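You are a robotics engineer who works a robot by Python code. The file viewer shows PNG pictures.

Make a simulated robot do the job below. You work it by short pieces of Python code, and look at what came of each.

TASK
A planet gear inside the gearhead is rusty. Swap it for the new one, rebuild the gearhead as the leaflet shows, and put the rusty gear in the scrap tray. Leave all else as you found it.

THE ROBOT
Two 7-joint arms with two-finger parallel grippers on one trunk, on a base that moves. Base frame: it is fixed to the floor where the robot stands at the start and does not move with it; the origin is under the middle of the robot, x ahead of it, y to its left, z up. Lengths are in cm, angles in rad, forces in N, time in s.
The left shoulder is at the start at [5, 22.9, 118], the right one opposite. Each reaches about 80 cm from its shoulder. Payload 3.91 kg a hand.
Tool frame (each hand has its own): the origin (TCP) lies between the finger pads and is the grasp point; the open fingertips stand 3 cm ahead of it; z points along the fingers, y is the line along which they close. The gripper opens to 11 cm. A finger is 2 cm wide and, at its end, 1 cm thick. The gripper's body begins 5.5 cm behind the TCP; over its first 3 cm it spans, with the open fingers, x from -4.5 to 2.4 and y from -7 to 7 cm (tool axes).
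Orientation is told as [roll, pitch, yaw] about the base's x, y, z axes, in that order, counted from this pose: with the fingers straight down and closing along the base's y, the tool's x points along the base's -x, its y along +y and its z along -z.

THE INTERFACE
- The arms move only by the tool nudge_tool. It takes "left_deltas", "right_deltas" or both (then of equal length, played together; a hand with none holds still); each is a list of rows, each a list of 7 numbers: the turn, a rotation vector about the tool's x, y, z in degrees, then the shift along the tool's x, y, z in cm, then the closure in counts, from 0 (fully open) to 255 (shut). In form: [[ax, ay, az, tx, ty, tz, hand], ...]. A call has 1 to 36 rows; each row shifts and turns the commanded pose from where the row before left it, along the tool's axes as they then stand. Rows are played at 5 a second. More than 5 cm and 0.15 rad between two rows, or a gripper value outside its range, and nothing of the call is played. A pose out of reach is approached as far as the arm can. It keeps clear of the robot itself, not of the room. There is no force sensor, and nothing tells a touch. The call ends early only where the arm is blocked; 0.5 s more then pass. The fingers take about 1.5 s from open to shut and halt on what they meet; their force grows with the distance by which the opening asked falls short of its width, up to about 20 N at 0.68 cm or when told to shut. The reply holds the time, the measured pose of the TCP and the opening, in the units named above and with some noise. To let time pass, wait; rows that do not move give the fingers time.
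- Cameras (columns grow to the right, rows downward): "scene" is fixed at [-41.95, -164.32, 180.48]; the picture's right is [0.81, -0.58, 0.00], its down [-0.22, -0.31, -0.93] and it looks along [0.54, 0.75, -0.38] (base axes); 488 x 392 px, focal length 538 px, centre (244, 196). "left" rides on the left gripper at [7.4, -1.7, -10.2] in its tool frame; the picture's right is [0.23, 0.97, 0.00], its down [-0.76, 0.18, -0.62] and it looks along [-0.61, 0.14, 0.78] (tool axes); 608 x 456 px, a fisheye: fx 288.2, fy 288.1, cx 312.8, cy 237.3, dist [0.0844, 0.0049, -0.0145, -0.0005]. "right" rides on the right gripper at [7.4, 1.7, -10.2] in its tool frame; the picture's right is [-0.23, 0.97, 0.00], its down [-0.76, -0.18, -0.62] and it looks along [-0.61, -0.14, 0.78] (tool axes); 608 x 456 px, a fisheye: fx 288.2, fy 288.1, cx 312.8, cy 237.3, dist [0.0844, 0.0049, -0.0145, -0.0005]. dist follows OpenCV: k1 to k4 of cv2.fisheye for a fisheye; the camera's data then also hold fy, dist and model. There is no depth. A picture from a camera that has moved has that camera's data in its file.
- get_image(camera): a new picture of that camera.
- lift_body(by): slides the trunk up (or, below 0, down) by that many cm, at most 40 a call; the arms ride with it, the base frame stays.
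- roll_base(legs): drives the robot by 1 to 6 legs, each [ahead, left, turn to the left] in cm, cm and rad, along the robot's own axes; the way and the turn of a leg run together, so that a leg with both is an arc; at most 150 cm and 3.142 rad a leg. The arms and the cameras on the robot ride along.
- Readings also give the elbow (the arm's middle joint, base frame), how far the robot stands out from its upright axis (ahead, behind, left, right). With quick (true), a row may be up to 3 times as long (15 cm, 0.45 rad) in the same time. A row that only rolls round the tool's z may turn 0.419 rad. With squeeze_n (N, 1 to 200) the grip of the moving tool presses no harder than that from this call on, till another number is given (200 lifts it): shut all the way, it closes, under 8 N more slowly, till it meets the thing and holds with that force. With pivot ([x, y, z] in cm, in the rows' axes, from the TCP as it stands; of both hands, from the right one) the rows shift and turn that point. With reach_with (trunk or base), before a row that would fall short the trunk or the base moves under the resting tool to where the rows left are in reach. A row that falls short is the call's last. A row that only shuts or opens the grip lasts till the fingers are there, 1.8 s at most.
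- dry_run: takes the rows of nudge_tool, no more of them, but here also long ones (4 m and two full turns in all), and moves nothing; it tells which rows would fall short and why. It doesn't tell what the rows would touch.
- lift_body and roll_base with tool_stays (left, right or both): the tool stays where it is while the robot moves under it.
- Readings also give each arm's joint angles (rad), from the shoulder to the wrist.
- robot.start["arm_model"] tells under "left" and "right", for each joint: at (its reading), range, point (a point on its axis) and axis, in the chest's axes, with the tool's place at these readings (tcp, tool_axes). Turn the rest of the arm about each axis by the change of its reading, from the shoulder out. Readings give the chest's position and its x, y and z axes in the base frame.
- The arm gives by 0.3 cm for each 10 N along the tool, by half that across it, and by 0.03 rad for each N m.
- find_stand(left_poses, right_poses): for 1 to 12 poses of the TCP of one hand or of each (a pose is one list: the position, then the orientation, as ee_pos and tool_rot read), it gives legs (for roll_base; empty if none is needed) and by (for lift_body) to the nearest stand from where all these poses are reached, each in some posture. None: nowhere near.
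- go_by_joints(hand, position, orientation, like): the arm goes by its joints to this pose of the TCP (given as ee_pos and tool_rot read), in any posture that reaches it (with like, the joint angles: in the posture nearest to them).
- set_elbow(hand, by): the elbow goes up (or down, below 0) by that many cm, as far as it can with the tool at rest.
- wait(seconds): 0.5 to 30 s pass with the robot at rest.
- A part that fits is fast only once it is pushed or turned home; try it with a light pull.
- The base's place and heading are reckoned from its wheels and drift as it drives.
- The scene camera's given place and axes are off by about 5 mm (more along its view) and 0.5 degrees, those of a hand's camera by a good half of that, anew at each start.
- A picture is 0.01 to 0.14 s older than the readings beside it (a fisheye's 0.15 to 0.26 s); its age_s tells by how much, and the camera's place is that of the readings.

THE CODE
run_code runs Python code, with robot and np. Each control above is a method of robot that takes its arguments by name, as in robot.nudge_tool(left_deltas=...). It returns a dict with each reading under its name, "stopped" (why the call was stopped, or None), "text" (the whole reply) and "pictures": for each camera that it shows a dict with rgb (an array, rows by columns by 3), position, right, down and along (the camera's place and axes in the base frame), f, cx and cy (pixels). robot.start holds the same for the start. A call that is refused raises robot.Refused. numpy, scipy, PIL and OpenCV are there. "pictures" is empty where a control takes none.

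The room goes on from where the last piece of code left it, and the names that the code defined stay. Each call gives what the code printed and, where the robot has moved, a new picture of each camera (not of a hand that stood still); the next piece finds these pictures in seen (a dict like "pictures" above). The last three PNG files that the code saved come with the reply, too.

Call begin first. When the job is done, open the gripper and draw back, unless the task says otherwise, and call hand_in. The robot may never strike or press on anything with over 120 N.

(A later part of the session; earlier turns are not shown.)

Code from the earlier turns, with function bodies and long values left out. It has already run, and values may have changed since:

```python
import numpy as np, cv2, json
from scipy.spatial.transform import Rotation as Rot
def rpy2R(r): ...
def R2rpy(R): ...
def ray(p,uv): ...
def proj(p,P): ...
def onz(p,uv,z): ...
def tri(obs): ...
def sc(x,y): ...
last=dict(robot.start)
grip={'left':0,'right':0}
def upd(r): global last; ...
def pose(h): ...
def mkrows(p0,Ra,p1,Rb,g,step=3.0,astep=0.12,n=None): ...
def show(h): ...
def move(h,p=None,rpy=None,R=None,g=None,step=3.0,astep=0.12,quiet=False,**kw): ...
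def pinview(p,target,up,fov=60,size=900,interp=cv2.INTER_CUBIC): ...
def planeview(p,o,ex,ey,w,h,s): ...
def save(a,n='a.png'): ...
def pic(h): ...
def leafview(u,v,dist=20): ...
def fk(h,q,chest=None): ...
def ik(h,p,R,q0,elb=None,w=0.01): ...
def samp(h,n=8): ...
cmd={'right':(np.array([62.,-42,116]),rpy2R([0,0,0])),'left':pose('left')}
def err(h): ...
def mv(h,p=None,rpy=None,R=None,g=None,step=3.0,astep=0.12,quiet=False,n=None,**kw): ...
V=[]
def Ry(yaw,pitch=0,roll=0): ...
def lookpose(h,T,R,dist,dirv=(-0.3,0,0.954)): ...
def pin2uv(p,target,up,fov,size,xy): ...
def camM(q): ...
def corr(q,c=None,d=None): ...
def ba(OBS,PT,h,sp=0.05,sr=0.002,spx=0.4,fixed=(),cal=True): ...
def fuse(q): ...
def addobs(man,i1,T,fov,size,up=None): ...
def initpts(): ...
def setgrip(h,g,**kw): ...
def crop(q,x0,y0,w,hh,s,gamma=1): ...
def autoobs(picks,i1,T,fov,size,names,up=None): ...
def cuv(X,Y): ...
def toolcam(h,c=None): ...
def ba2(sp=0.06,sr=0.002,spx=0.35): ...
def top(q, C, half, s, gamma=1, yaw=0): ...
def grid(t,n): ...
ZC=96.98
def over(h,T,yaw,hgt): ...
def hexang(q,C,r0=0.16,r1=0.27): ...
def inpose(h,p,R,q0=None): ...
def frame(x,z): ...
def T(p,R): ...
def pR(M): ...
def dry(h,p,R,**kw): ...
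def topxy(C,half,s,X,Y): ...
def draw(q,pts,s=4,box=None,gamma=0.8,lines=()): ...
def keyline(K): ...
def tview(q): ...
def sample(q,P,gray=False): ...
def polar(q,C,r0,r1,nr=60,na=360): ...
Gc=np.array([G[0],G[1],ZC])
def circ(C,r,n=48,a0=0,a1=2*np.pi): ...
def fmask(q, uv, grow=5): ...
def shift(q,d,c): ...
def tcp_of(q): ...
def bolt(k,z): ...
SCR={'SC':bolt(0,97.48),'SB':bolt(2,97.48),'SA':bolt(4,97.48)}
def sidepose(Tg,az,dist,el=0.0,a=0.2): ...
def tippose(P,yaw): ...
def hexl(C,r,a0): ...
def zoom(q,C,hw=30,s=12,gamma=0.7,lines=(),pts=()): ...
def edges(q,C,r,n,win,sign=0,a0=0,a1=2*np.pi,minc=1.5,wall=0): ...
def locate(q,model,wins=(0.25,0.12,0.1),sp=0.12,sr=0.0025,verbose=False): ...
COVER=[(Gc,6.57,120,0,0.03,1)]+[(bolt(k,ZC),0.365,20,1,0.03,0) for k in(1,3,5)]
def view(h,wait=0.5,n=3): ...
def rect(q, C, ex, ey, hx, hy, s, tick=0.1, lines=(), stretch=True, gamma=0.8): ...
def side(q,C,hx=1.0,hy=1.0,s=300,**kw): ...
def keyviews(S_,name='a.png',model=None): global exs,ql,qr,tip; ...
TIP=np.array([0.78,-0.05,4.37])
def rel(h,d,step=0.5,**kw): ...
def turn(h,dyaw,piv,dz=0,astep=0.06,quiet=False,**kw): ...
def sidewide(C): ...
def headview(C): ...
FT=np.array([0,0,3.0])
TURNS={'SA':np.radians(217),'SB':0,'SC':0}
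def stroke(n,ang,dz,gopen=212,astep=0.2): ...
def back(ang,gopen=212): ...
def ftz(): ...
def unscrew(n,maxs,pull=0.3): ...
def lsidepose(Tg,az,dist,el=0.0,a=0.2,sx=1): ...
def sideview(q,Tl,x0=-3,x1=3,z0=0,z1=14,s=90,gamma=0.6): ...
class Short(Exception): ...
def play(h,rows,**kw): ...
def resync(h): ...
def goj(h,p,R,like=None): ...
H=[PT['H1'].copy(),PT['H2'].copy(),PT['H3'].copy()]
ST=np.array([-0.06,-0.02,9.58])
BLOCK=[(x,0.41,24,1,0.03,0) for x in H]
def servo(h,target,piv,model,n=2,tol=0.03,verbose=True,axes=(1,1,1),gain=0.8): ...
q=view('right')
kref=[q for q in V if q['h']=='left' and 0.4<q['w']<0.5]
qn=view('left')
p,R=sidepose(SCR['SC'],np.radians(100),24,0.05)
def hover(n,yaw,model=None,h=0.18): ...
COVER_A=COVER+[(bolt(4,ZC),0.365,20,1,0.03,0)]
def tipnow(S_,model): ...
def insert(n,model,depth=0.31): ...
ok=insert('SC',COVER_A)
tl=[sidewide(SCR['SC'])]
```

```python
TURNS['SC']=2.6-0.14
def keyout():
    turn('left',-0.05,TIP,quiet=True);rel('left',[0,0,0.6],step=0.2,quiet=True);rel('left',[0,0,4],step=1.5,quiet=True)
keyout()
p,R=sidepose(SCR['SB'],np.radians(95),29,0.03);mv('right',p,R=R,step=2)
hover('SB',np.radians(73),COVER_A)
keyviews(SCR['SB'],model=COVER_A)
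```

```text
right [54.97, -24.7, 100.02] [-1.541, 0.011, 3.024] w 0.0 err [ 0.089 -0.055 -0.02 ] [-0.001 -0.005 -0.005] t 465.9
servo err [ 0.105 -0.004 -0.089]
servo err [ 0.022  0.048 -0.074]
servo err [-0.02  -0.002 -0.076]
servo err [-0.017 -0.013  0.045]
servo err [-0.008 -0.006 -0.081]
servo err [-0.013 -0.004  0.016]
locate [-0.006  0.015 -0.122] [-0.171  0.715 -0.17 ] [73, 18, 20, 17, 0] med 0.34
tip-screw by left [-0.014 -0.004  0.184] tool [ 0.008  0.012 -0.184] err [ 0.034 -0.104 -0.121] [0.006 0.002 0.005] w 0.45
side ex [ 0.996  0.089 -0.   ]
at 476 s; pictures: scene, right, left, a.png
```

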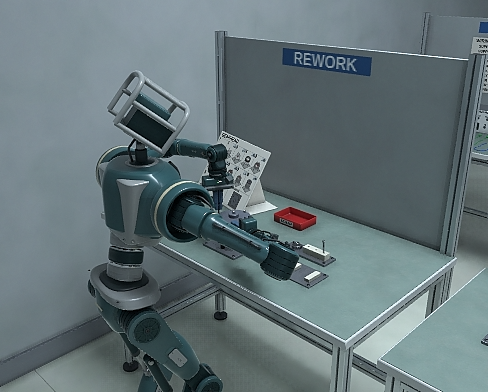

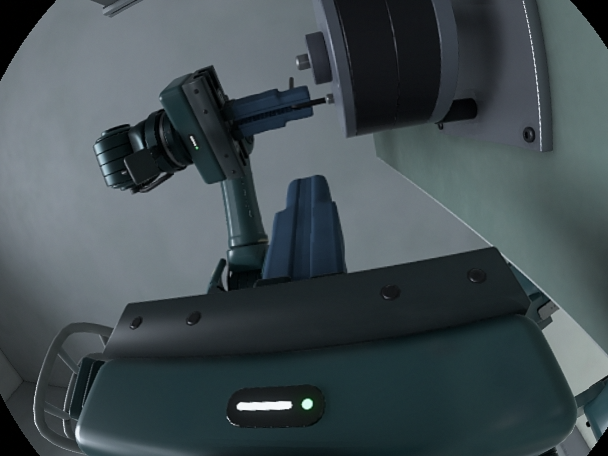

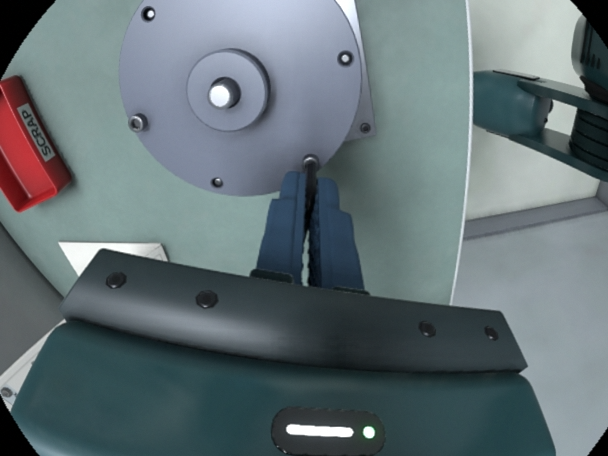

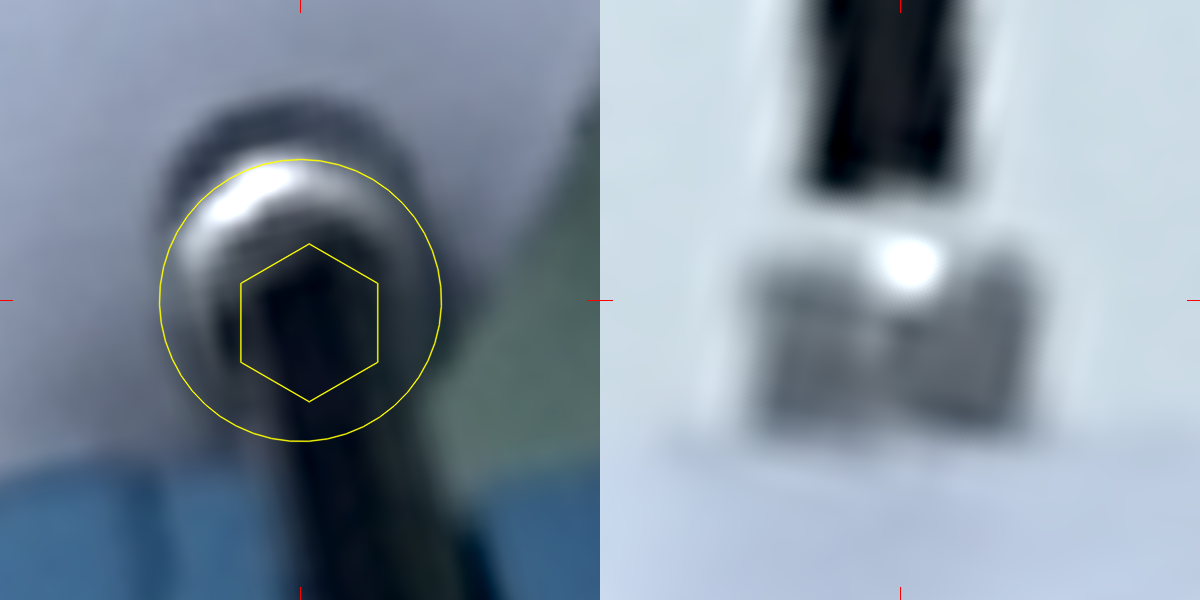

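```python
ok=insert('SB',COVER_A)
tl=[sidewide(SCR['SB'])]
if ok:
    for i in range(4): turn('left',0.12,TIP,astep=0.03)
    turn('left',2.12,TIP,dz=0.02,astep=0.08);tl.append(sidewide(SCR['SB']));TURNS['SB']=2.6-0.14
    keyout()
    mv('left',[58,4,112],R=Ry(2.0),astep=0.14,quiet=True)
    q=locate(view('left'),COVER_A)
    mv('left',[58,18,110],R=Ry(0),astep=0.14)
save(np.hstack(tl))
```

```text
part way [-0.026 -0.004 -0.078]
in [-0.005  0.004 -0.199] err [ 0.014 -0.122 -0.006] w 0.45
at 480 s; pictures: scene, left, a.png
```

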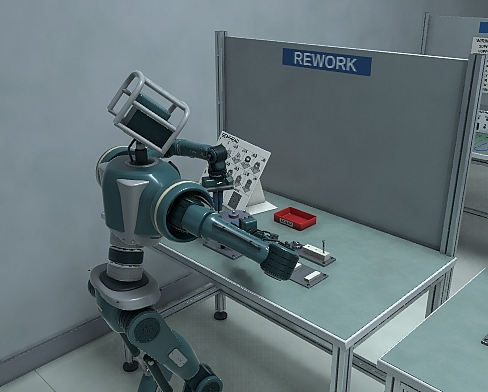

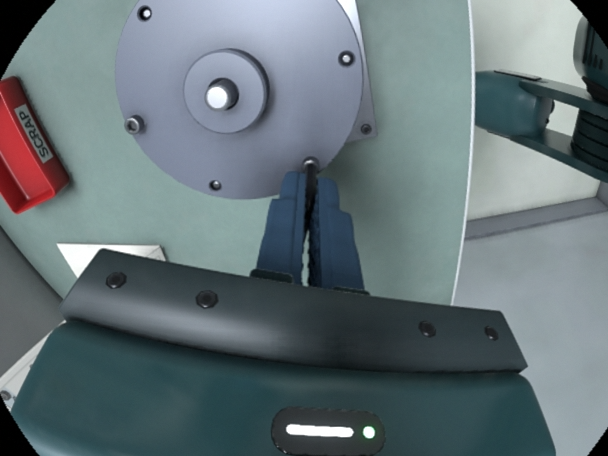

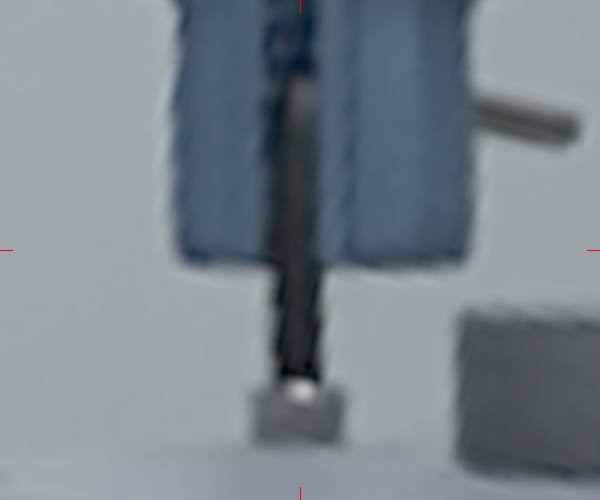

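```python
rel('left',[0,0,-0.13],step=0.05,quiet=True);e,q=tipnow(SCR['SB'],COVER_A);print(e)
tl=[sidewide(SCR['SB'])]
if e[2]<-0.22:
    for i in range(4): turn('left',0.12,TIP,astep=0.03)
    turn('left',2.12,TIP,dz=0.02,astep=0.08);tl.append(sidewide(SCR['SB']));TURNS['SB']=2.6-0.14
    keyout()
    mv('left',[58,4,112],R=Ry(2.0),astep=0.14,quiet=True)
    mv('left',[58,18,110],R=Ry(0),astep=0.14)
save(np.hstack(tl))
```

```text
[ 0.     0.006 -0.318]
yaw 1.394 err [ 0.046 -0.088  0.054] [0.175 0.985 0.91 ] w 0.45 q7 -0.309
yaw 1.514 err [ 0.04  -0.103  0.004] [0.169 2.995 0.91 ] w 0.45 q7 -0.188
yaw 1.634 err [ 0.123  0.044 -0.066] [-1.255  3.928  1.908] w 0.45 q7 -0.065
yaw 1.754 err [ 0.085 -0.039  0.034] [1.966 0.365 0.91 ] w 0.45 q7 0.059
yaw -2.409 err [ 0.051 -0.042  0.014] [ 4.907 -0.958  4.101] w 0.45 q7 2.22
left [58.23, 17.84, 110.06] [0.002, -0.001, -0.001] w 0.45 err [ 0.23 -0.16  0.06] [ 0.002 -0.001 -0.001] t 501.8
at 502 s; pictures: scene, left, a.png
```

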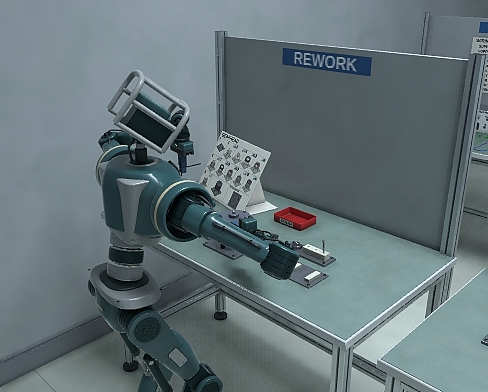

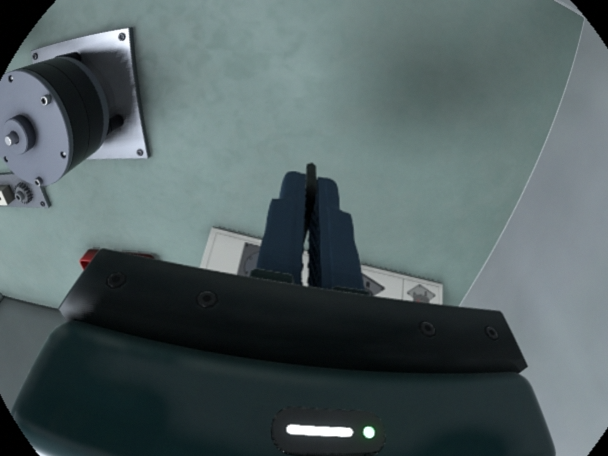

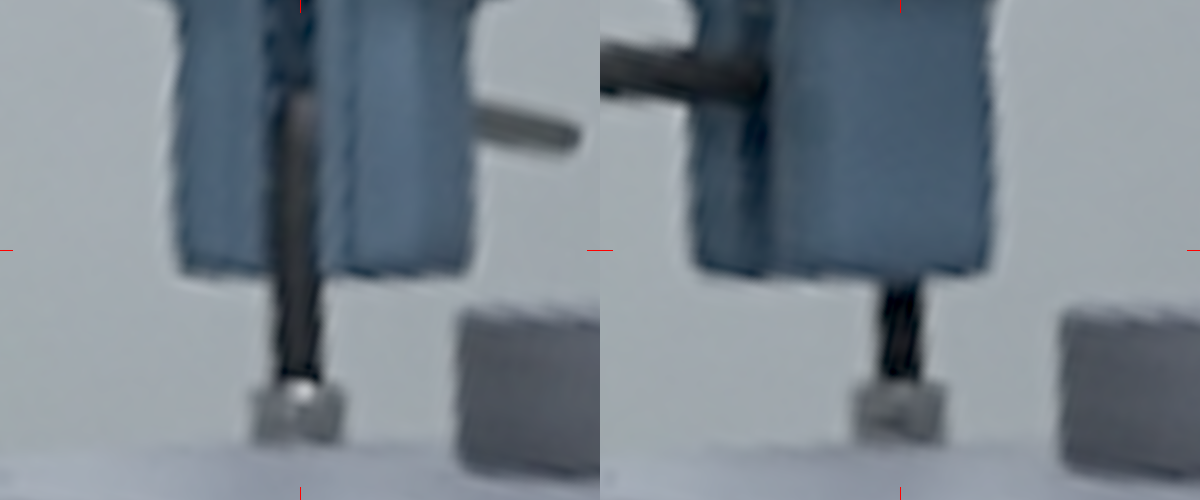

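```python
rel('right',[2,-8,7],step=3,quiet=True)
mv('right',[60,-32,108],R=Ry(-1.6),quiet=True)
def tohead(n,model,zt=97.1):
    setgrip('right',208)
    mv('right',[*SCR[n][:2],105],R=Ry(-1.6),quiet=True,astep=0.14)
    turn('right',last['right_joint angles'][6]-2.7,FT,astep=0.3)
    mv('right',[*SCR[n][:2],zt+4.2],step=1,quiet=True)
    servo('right',np.array([*SCR[n][:2],zt+1.2]),FT,model,n=1)
    rel('right',[0,0,-1.2],step=0.3,quiet=True)
    return servo('right',np.array([*SCR[n][:2],zt]),FT,model,n=1,tol=0.05)
q,e=tohead('SB',COVER_A);print(last['right_joint angles'])
tl=[zoom(q,SCR['SB'],25,10,lines=[circ(SCR['SB'],0.5)])]
for i in range(4):
    stroke('SB',5.4,0.07);back(-5.4)
q=locate(view('right',n=2),COVER_A);p,R=tcp_of(q);print(p+R@FT-SCR['SB']);tl.append(zoom(q,SCR['SB'],25,10,lines=[circ(SCR['SB'],0.5)]))
res=unscrew('SB',3,pull=0.35)
if res: tl+=[zoom(x,SCR['SB'],25,10) for x in res]
save(np.hstack(tl))
```

```text
yaw 1.995 err [ 0.055 -0.014  0.1  ] [  2.234  -0.099 -10.186] w 2.02 q7 2.581
servo err [ 0.02   0.042 -0.012]
servo err [ 0.011  0.043 -0.028]
servo err [ 0.005 -0.026 -0.083]
servo err [ 0.007 -0.016  0.044]
[2.066, -0.126, -2.025, 1.585, -1.025, 1.107, 2.609]
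yaw 1.112 err [0.065 0.088 0.103] [-5.812 -0.467 -2.992] w 0.9 q7 -2.658
yaw 1.112 err [ 0.045 -0.012 -0.127] [-5.803 -2.706 -1.99 ] w 0.86 q7 -2.658
yaw 1.112 err [ 0.025 -0.002 -0.077] [ 1.795 -0.882  4.   ] w 0.86 q7 -2.66
yaw 1.112 err [-0.085  0.138 -0.227] [-2.224 -2.248  1.001] w 0.89 q7 -2.658
[ 0.035  0.067 -0.432]
yaw 1.112 err [-0.115 -0.052 -0.193] [-0.897  0.441  4.   ] w 0.88 q7 -2.663
SB turns 4.69 z0 97.25 rose 0.01 w 0.88
yaw 1.112 err [ 0.095  0.018 -0.449] [-0.012  2.236  0.999] w 0.9 q7 -2.66
SB turns 5.55 z0 97.20 rose 0.41 w 0.9
at 586 s; pictures: scene, right, a.png
```

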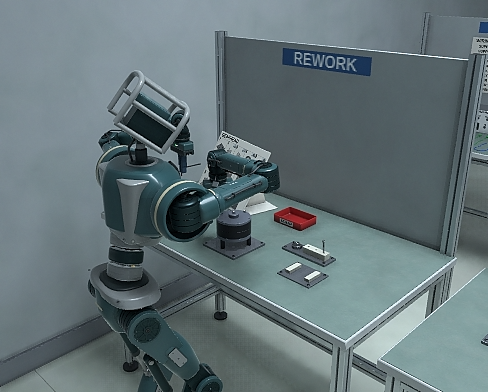

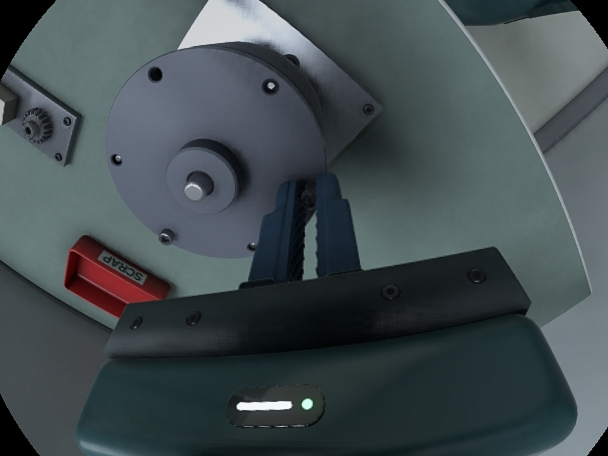

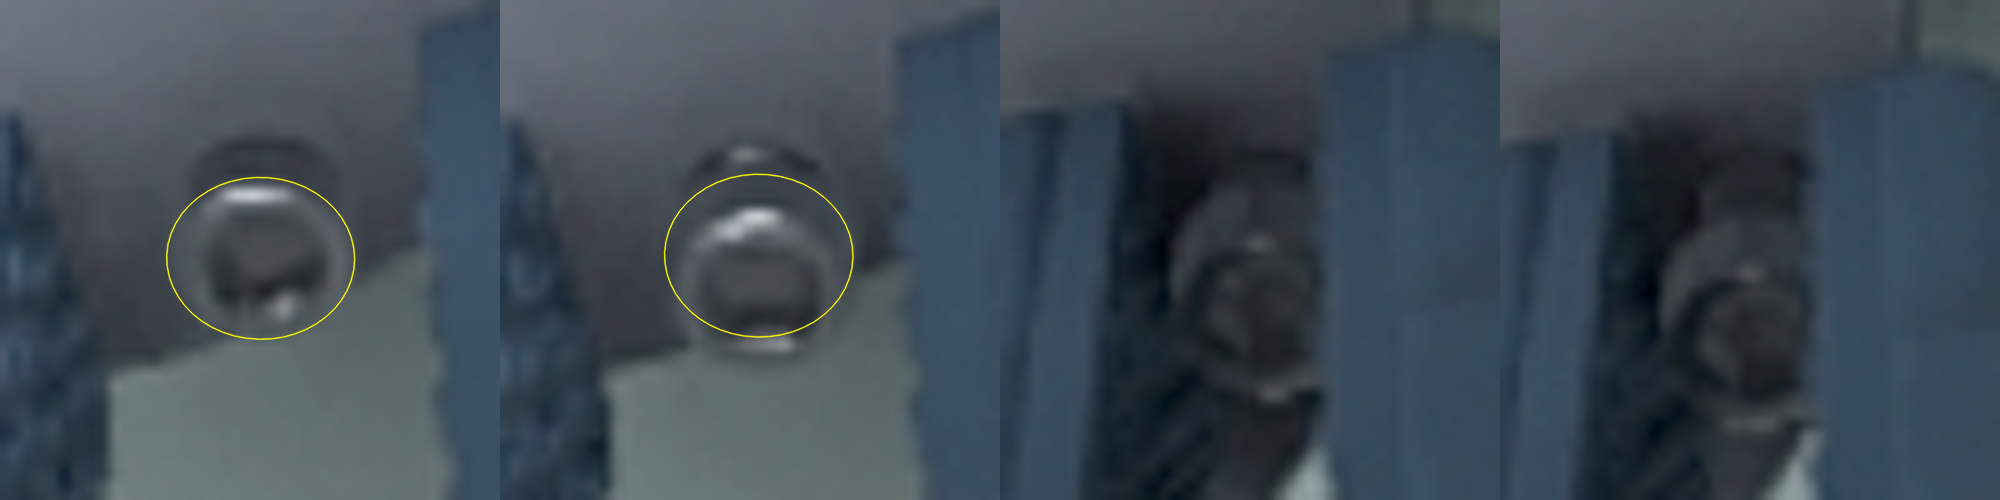

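```python
def path(h,poses,**kw):
    p,R=cmd[h];rows=[]
    for p1,R1 in poses:
        d=np.round(R.T@(p1-p),2);rv=np.round(np.degrees(Rot.from_matrix(R.T@R1).as_rotvec()),2)
        rows.append([float(x) for x in(*rv,*d,grip[h])]);p=p+R@d;R=R@Rot.from_rotvec(np.radians(rv)).as_matrix()
    play(h,rows,**kw);cmd[h]=(p,R)
def mv(h,p=None,rpy=None,R=None,g=None,step=3.0,astep=0.12,quiet=False,n=None,**kw):
    p0,Ra=cmd[h];p1=p0 if p is None else np.array(p,float)
    Rb=R if R is not None else (Ra if rpy is None else rpy2R(rpy))
    if g is not None: grip[h]=g
    rv=Rot.from_matrix(Ra.T@Rb).as_rotvec()
    if n is None: n=max(1,int(np.ceil(max(np.linalg.norm(p1-p0)/step,np.linalg.norm(rv)/astep))))
    path(h,[(p0+(p1-p0)*i/n,Ra@Rot.from_rotvec(rv*i/n).as_matrix()) for i in range(1,n+1)],**kw)
    if not quiet: print(h,last[h+'_ee_pos'],last[h+'_tool_rot'],'w',last[h+'_gripper_width'],'err',*err(h))
    return True
def turn(h,dyaw,piv,dz=0,astep=0.06,quiet=False,**kw):
    p,R=cmd[h];C=p+R@piv;n=max(1,int(np.ceil(abs(dyaw)/astep)));P=[]
    for i in range(1,n+1):
        R1=Rot.from_euler('z',dyaw*i/n).as_matrix()@R;P.append((C+[0,0,dz*i/n]-R1@piv,R1))
    path(h,P,**kw);e=err(h)
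    if not quiet: print('yaw %.3f'%R2rpy(cmd[h][1])[2],'err',e[0],e[1]*1e3,'w',last[h+'_gripper_width'],'q7',last[h+'_joint angles'][6])
    return True
cmd['right']=(cmd['right'][0]+[0,0,-0.4],cmd['right'][1])
def screwtip(q,z):
    # tip of the held screw in the tool frame: end of its outline against a plain ground
    tq=tview(q);return draw(tq,[ST],12,(290,130,44,80),0.7,lines=[circ(ST,0.23),circ([0,0,2.55],0.5)])
rel('right',[0,0,4],step=0.4,quiet=True);rel('right',[0,0,4.5],step=0.4)
mv('right',R=Ry(0),astep=0.14,quiet=True);rel('right',[0,0,2],step=2,quiet=True)
mv('right',[*H[1][:2],111],quiet=True);mv('right',H[1]+[0,0,9.58+2.5],step=2)
q=view('right');save(screwtip(q,9.58))
```

```text
right [58.61, -7.31, 109.05] [0.002, 0.0, 1.106] w 0.9 err [-0.015  0.028 -0.029] [ 0.001  0.002 -0.006]
right [81.08, -37.71, 100.5] [-0.003, 0.001, 0.002] w 0.9 err [0.304 0.087 0.121] [-0.003  0.001  0.002]
at 599 s; pictures: scene, right, a.png
```

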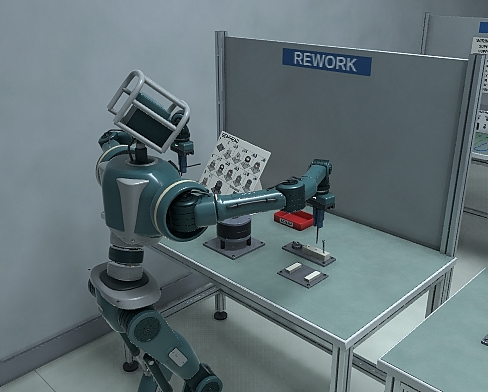

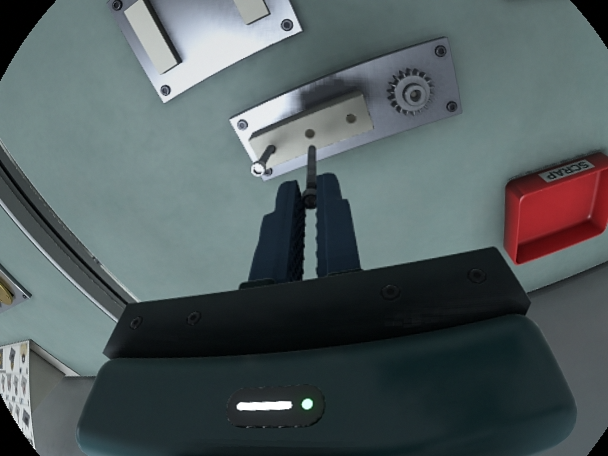

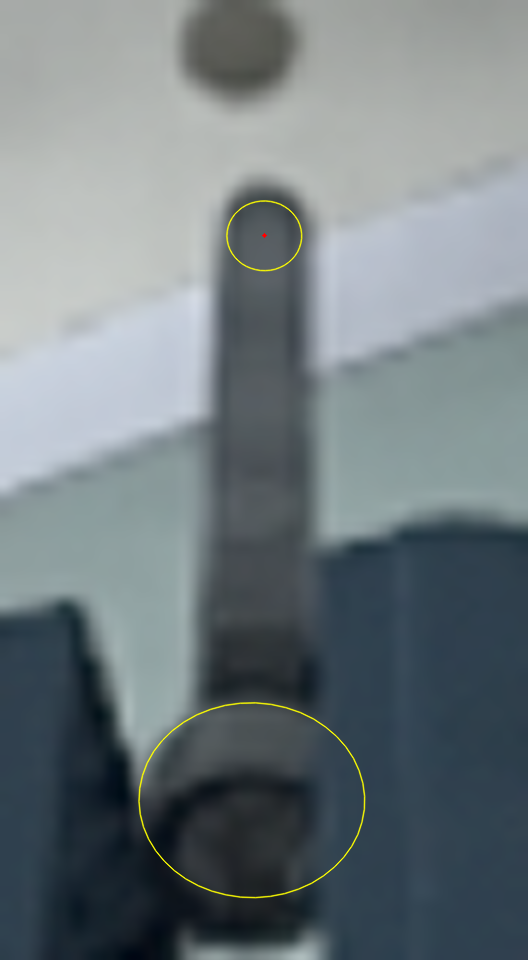

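```python
def stand(k,ST,model,model2):
    rel('right',[0,0,-1.3],quiet=True)
    q,e=servo('right',H[k]+[0,0,1.2],ST,model,n=3,tol=0.04)
    tl=[zoom(q,H[k],30,7,lines=[circ(H[k],0.41)])]
    rel('right',[0,0,-0.9],step=0.2,quiet=True)
    q,e=servo('right',H[k]+[0,0,0.3],ST,model2,n=2,tol=0.05,axes=(1,1,0));tl.append(zoom(q,H[k],30,7,lines=[circ(H[k],0.41)]))
    rel('right',[0,0,-0.8],step=0.1)
    q,e=servo('right',H[k],ST,model2,n=0);tl.append(zoom(q,H[k],30,7,lines=[circ(H[k],0.41)]))
    save(np.hstack(tl));return e
ST=np.array([0.10,0.0,9.6])
e=stand(1,ST,BLOCK[:2],BLOCK[:1])
```

```text
servo err [0.05  0.118 0.083]
servo err [-0.029  0.017 -0.018]
servo err [ 0.06  -0.044 -0.   ]
servo err [-0.07   0.035 -0.   ]
servo err [ 0.037 -0.011 -0.   ]
right [80.89, -37.83, 97.28] [-0.003, 0.001, 0.002] w 0.9 err [ 0.144  0.057 -0.029] [-0.003  0.001  0.002]
servo err [-0.035  0.014 -0.564]
at 608 s; pictures: scene, right, a.png
```

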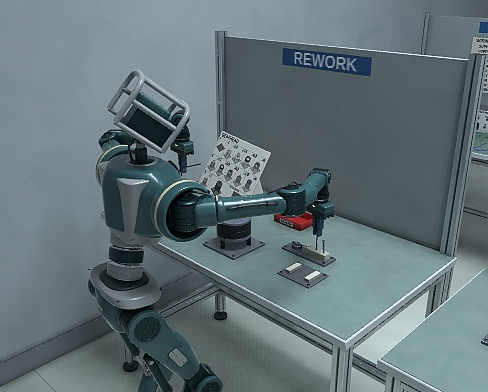

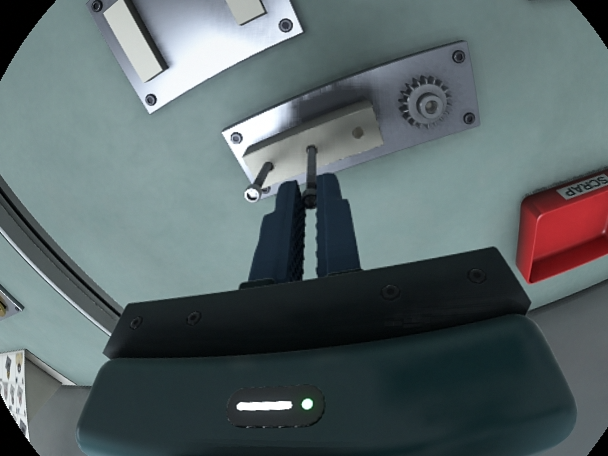

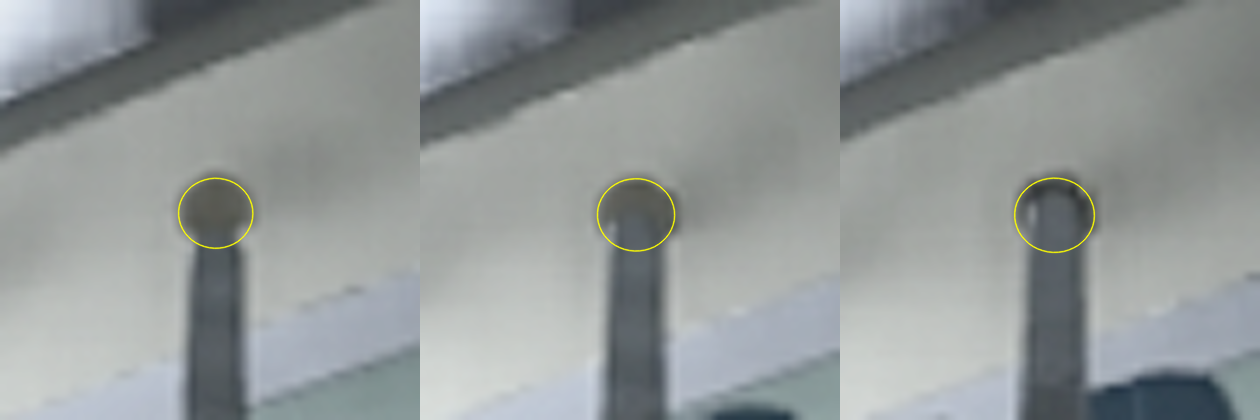

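```python
rel('right',[0,0,-2.35-e[2]],step=0.15);setgrip('right',214)
rel('right',[0,0,3],step=1,quiet=True);q=view('right');save(zoom(q,H[1]+[0,0,3],50,7),'b.png')
mv('right',[76,-30,107],R=Ry(-0.8),quiet=True)
COVER_B=COVER_A+[(bolt(2,ZC),0.365,20,1,0.03,0)]
q,e=tohead('SC',COVER_B);print(last['right_joint angles'])
tl=[zoom(q,SCR['SC'],25,8,lines=[circ(SCR['SC'],0.5)])]
for i in range(5):
    stroke('SC',5.4,0.04);back(-5.4)
q=locate(view('right',n=2),COVER_B);p,R=tcp_of(q);print(p+R@FT-SCR['SC']);tl.append(zoom(q,SCR['SC'],25,8,lines=[circ(SCR['SC'],0.5)]))
res=unscrew('SC',2,pull=0.35)
if res: tl+=[zoom(x,SCR['SC'],25,8) for x in res]
save(np.hstack(tl))
```

```text
right [80.81, -37.82, 95.66] [-0.003, 0.001, 0.002] w 0.87 err [0.064 0.067 0.141] [-0.003  0.001  0.002]
yaw 1.685 err [-0.011  0.038  0.101] [ 0.113 -0.994 -3.166] w 2.01 q7 2.625
servo err [-0.011  0.016 -0.057]
servo err [-0.006  0.008 -0.031]
servo err [-0.042  0.082 -0.023]
servo err [-0.023  0.069 -0.016]
[1.937, -0.045, -2.032, 1.318, -1.07, 1.237, 2.644]
yaw 0.802 err [-0.01   0.043  0.081] [-6.434  3.407  6.977] w 0.87 q7 -2.677
yaw 0.802 err [-0.16   0.053  0.071] [-4.317  4.167  1.97 ] w 0.83 q7 -2.674
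yaw 0.802 err [-0.08   0.003  0.211] [1.272 7.098 6.958] w 0.89 q7 -2.683
yaw 0.802 err [-0.13  -0.057  0.081] [0.694 0.72  3.97 ] w 0.89 q7 -2.672
yaw 0.802 err [-0.08   0.083  0.061] [-4.27   1.329  6.974] w 0.88 q7 -2.676
[ 0.09   0.043 -0.309]
yaw 0.802 err [-0.07   0.013 -0.129] [3.493 2.19  5.972] w 0.88 q7 -2.679
SC turns 5.55 z0 97.35 rose 0.27 w 0.87
at 692 s; pictures: scene, right, b.png, a.png
```

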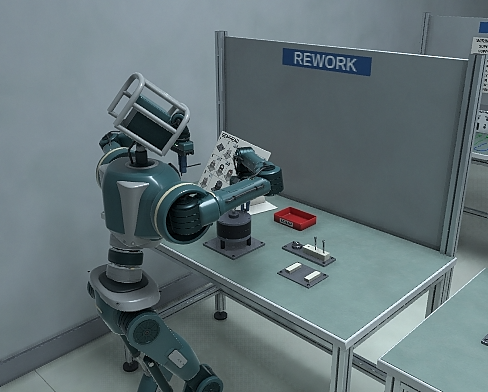

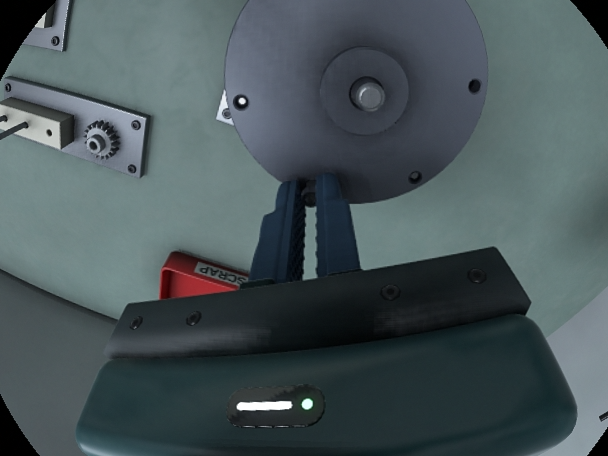

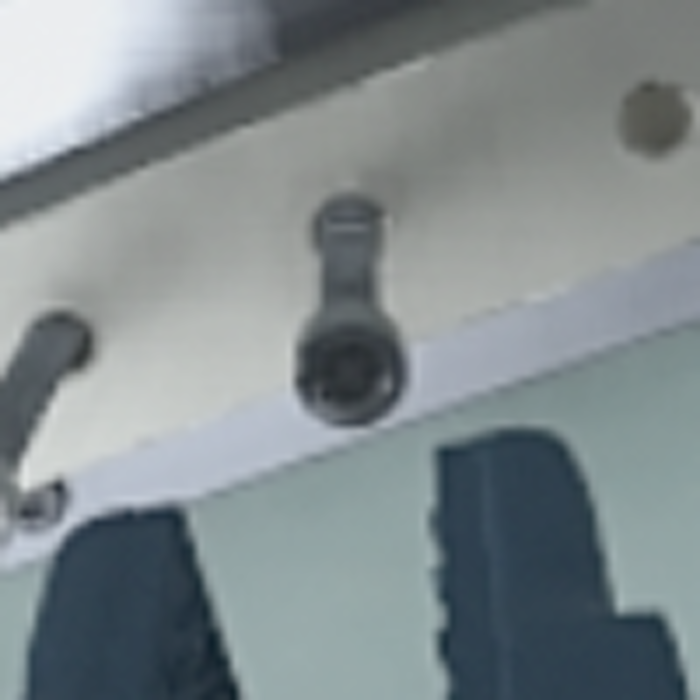

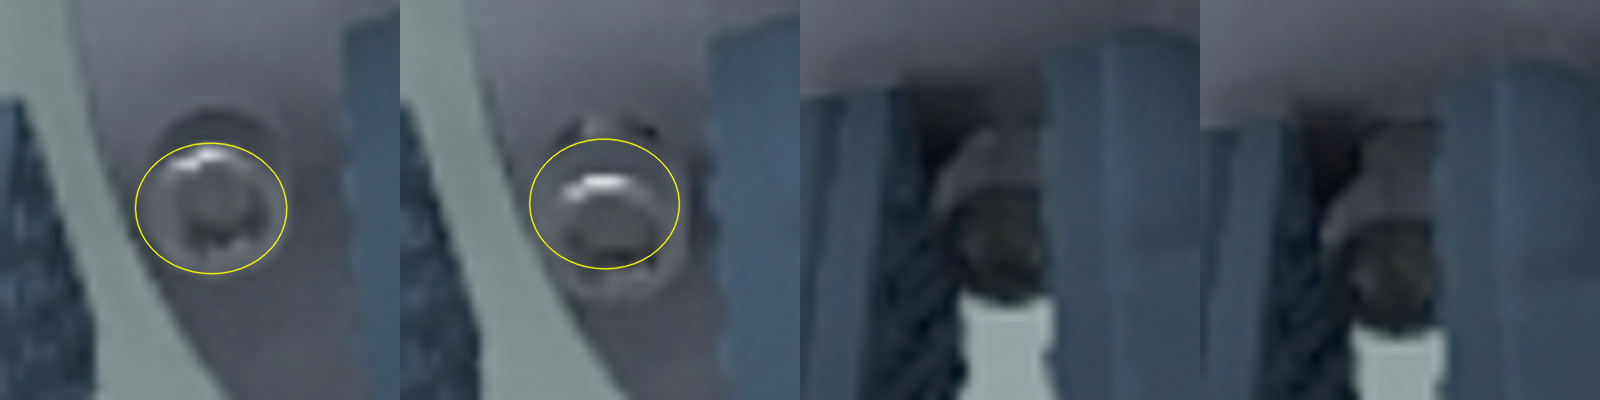

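```python
rel('right',[0,0,0.5],step=0.15);z,_=ftz();print(z);assert z>97.95
rel('right',[0,0,4],step=0.4,quiet=True);rel('right',[0,0,4],step=0.4)
mv('right',R=Ry(0),astep=0.14,quiet=True);rel('right',[0,0,2],step=2,quiet=True)
mv('right',[*H[0][:2],111],quiet=True);mv('right',H[0]+[0,0,9.7+2.5],step=2)
ST=np.array([0,0,9.75])
q=view('right');save(screwtip(q,9.58))
```

```text
right [68.37, -11.05, 101.27] [0.0, -0.002, 0.803] w 0.87 err [ 0.19  -0.047 -0.039] [ 0.001 -0.001  0.001]
98.1606906909285
right [68.26, -11.1, 109.45] [0.0, -0.002, 0.803] w 0.87 err [ 0.08  -0.097  0.141] [ 0.001 -0.001  0.001]
right [80.09, -34.43, 100.54] [-0.002, 0.0, 0.003] w 0.87 err [-0.071 -0.098  0.041] [-0.002 -0.     0.003]
at 705 s; pictures: scene, right, a.png
```

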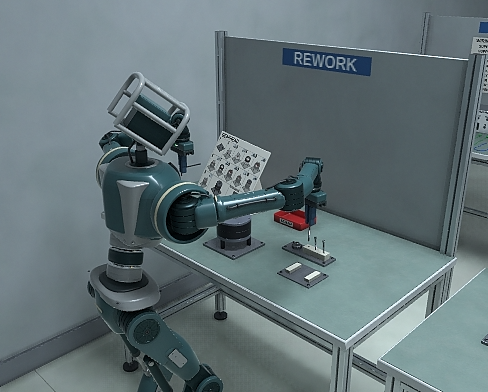

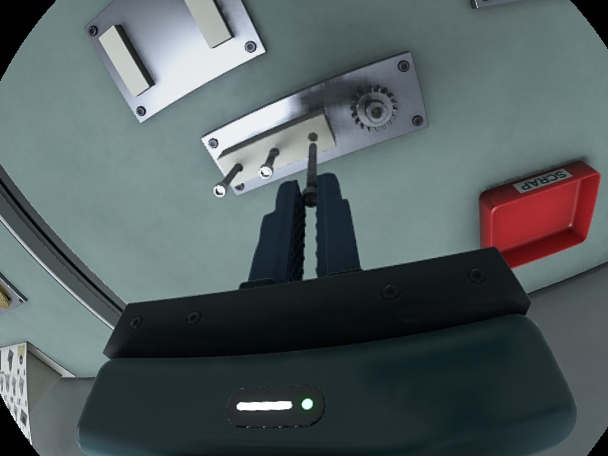

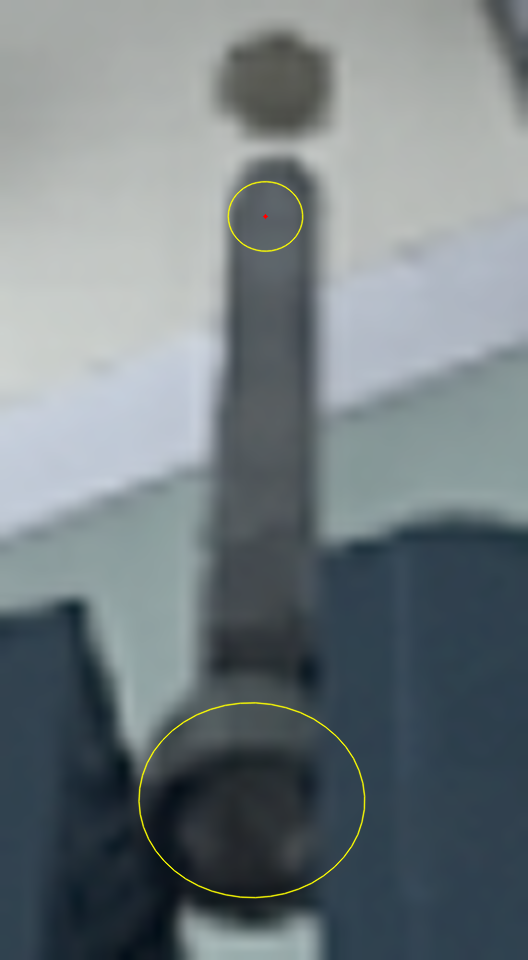

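```python
ST=np.array([0.16,0.10,9.75])
rel('right',[0,0,0.3],quiet=True)
e=stand(0,ST,BLOCK[:1],BLOCK[:1])
```

```text
servo err [-0.089  0.166  0.299]
servo err [0.007 0.101 0.1  ]
servo err [ 0.034 -0.063 -0.03 ]
servo err [-0.06   0.02   0.072]
servo err [-0.043 -0.004  0.   ]
right [80.29, -34.45, 97.67] [-0.002, 0.0, 0.003] w 0.87 err [0.098 0.042 0.171] [-0.002 -0.     0.003]
servo err [-0.014 -0.015 -0.479]
at 714 s; pictures: scene, right, a.png
```

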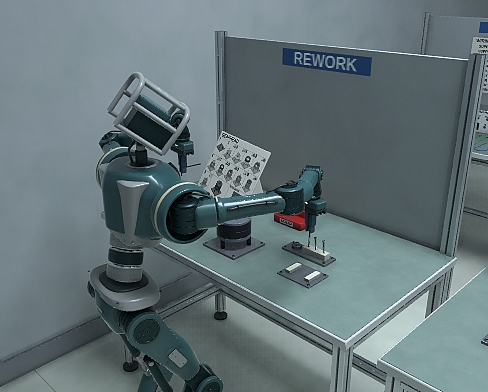

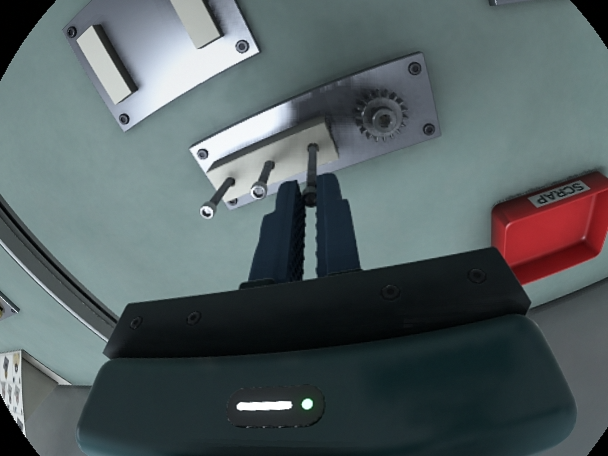

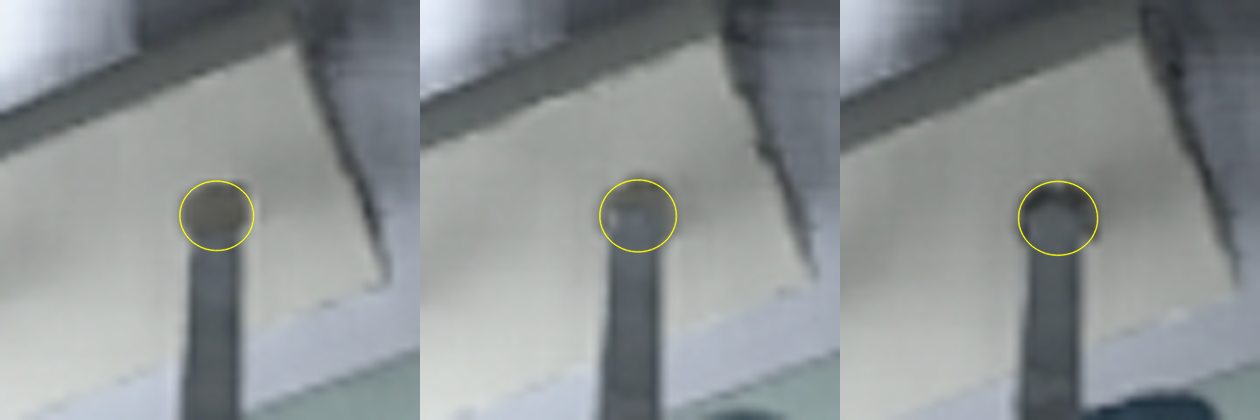

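```python
rel('right',[0,0,-2.35-e[2]],step=0.15);setgrip('right',214)
rel('right',[0,0,3],step=1,quiet=True);q=view('right');save(zoom(q,H[1]+[0,0,3],60,6),'b.png')
mv('right',[76,-30,107],R=Ry(-0.8),quiet=True)
COVER6=[(Gc,6.57,120,0,0.03,1)]+[(bolt(k,ZC),0.365,20,1,0.03,0) for k in range(6)]
setgrip('right',130)
YC=np.radians(9.2-30)
mv('right',[*Gc[:2],105],R=Ry(YC),quiet=True)
mv('right',[*Gc[:2],102],step=1,quiet=True)
servo('right',Gc+[0,0,2],FT,COVER6,n=1)
rel('right',[0,0,-1.8],step=0.4,quiet=True)
q,e=servo('right',Gc+[0,0,0.15],FT,COVER6,n=3,tol=0.035)
```

```text
right [80.21, -34.59, 95.8] [-0.002, -0.002, 0.003] w 0.87 err [ 0.018 -0.098  0.171] [-0.002 -0.002  0.003]
servo err [ 0.036  0.072 -0.008]
servo err [-0.035  0.006 -0.003]
servo err [-0.018 -0.019 -0.031]
at 729 s; pictures: scene, right, b.png
```

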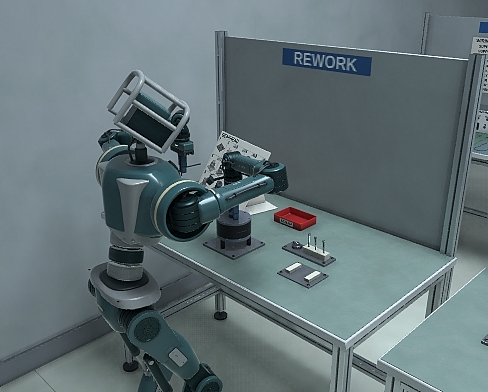

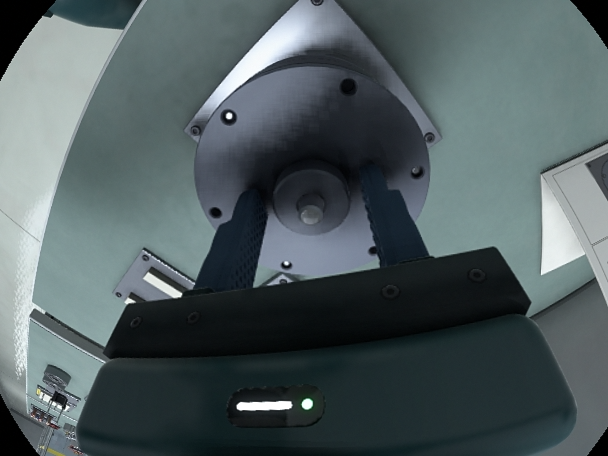

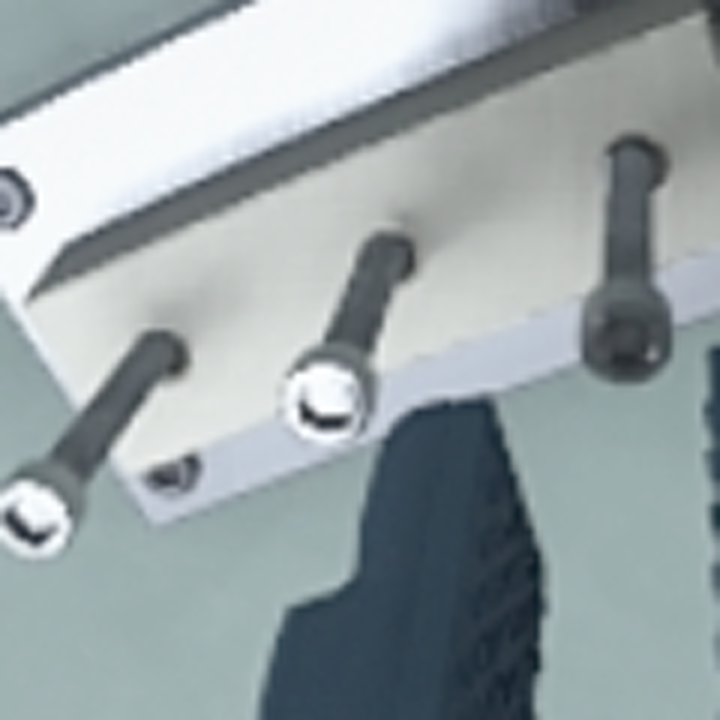

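```python
setgrip('right',152);print(setgrip('right',255))
qc0=view('right');COVER_POSE=(cmd['right'][0].copy(),cmd['right'][1].copy())
tl=[crop(qc0,180,40,270,240,2)]
for dz in (0.4,0.6,1.0):
    rel('right',[0,0,dz],step=0.1);q=view('right');tl.append(crop(q,180,40,270,240,2))
save(grid(tl,2))
```

```text
3.85
right [62.34, -11.76, 100.58] [-0.002, -0.002, -0.364] w 3.85 err [ 0.027  0.162 -0.029] [-0.003 -0.001 -0.001]
right [62.28, -11.77, 101.09] [-0.004, -0.005, -0.366] w 3.85 err [-0.033  0.152 -0.119] [-0.006 -0.003 -0.003]
right [62.39, -12.02, 102.27] [-0.003, -0.001, -0.366] w 3.85 err [ 0.077 -0.098  0.061] [-0.003  0.    -0.003]
at 739 s; pictures: scene, right, a.png
```

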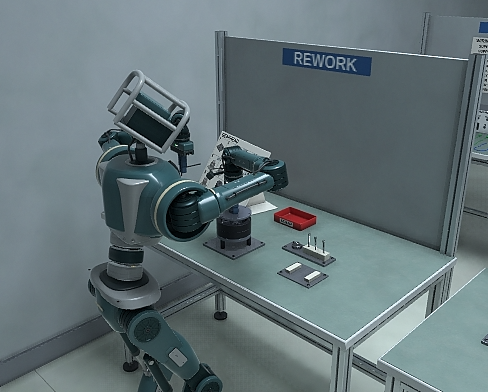

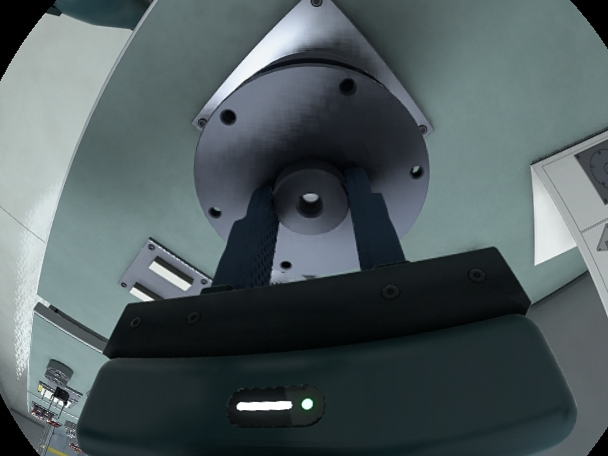

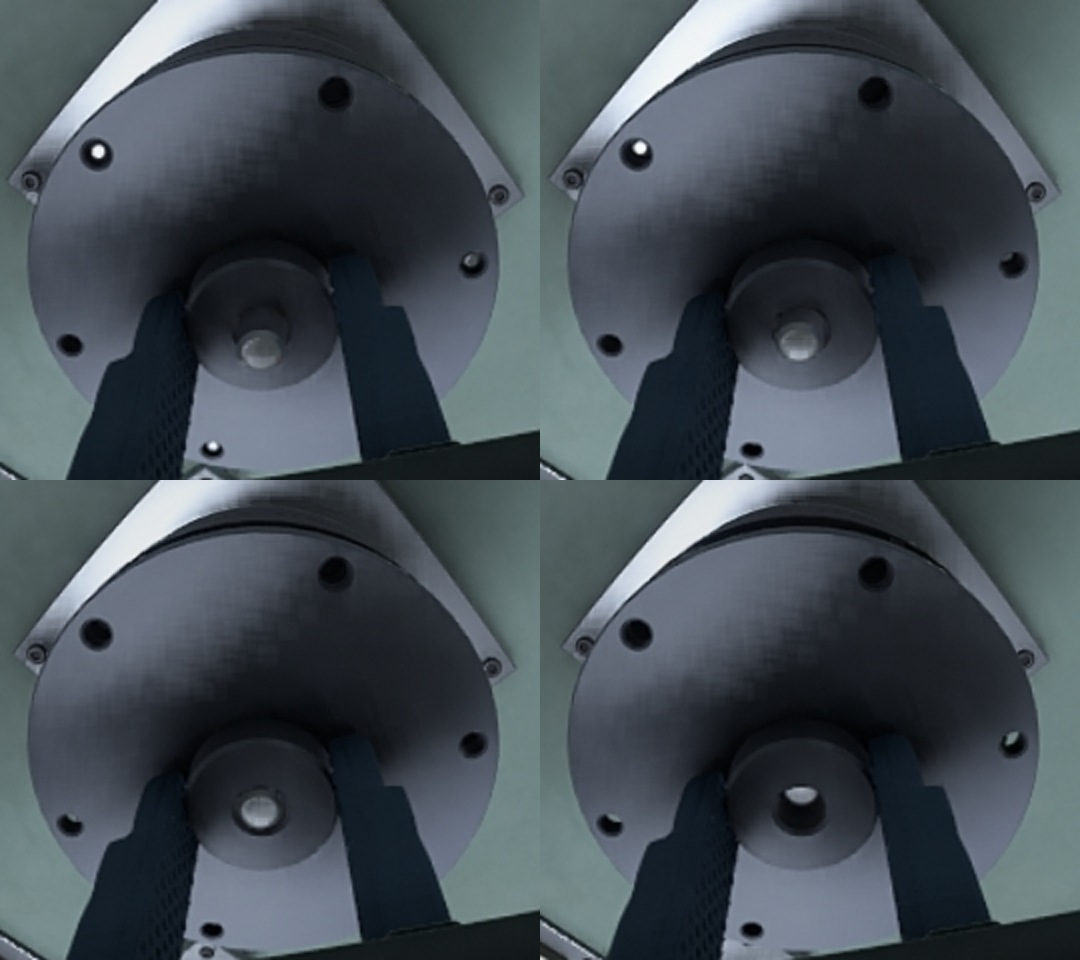

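```python
rel('right',[0,0,1.6],step=0.15,quiet=True);rel('right',[0,0,3],step=1,quiet=True)
ql=view('left');save(pinview(ql,Gc+[0,0,2],[0,0,1],45,900))
CP=np.array([62.,-63.5])
mv('right',[60,-40,107],step=2,quiet=True);mv('right',[*CP,100],step=2)
print(last['right_joint angles'])
```

```text
right [62.03, -63.35, 100.09] [-0.003, -0.004, -0.367] w 3.85 err [0.031 0.151 0.091] [-0.004 -0.003 -0.004]
[1.677, 1.429, -1.656, 1.738, -1.559, 1.588, -2.47]
at 749 s; pictures: scene, right, a.png
```

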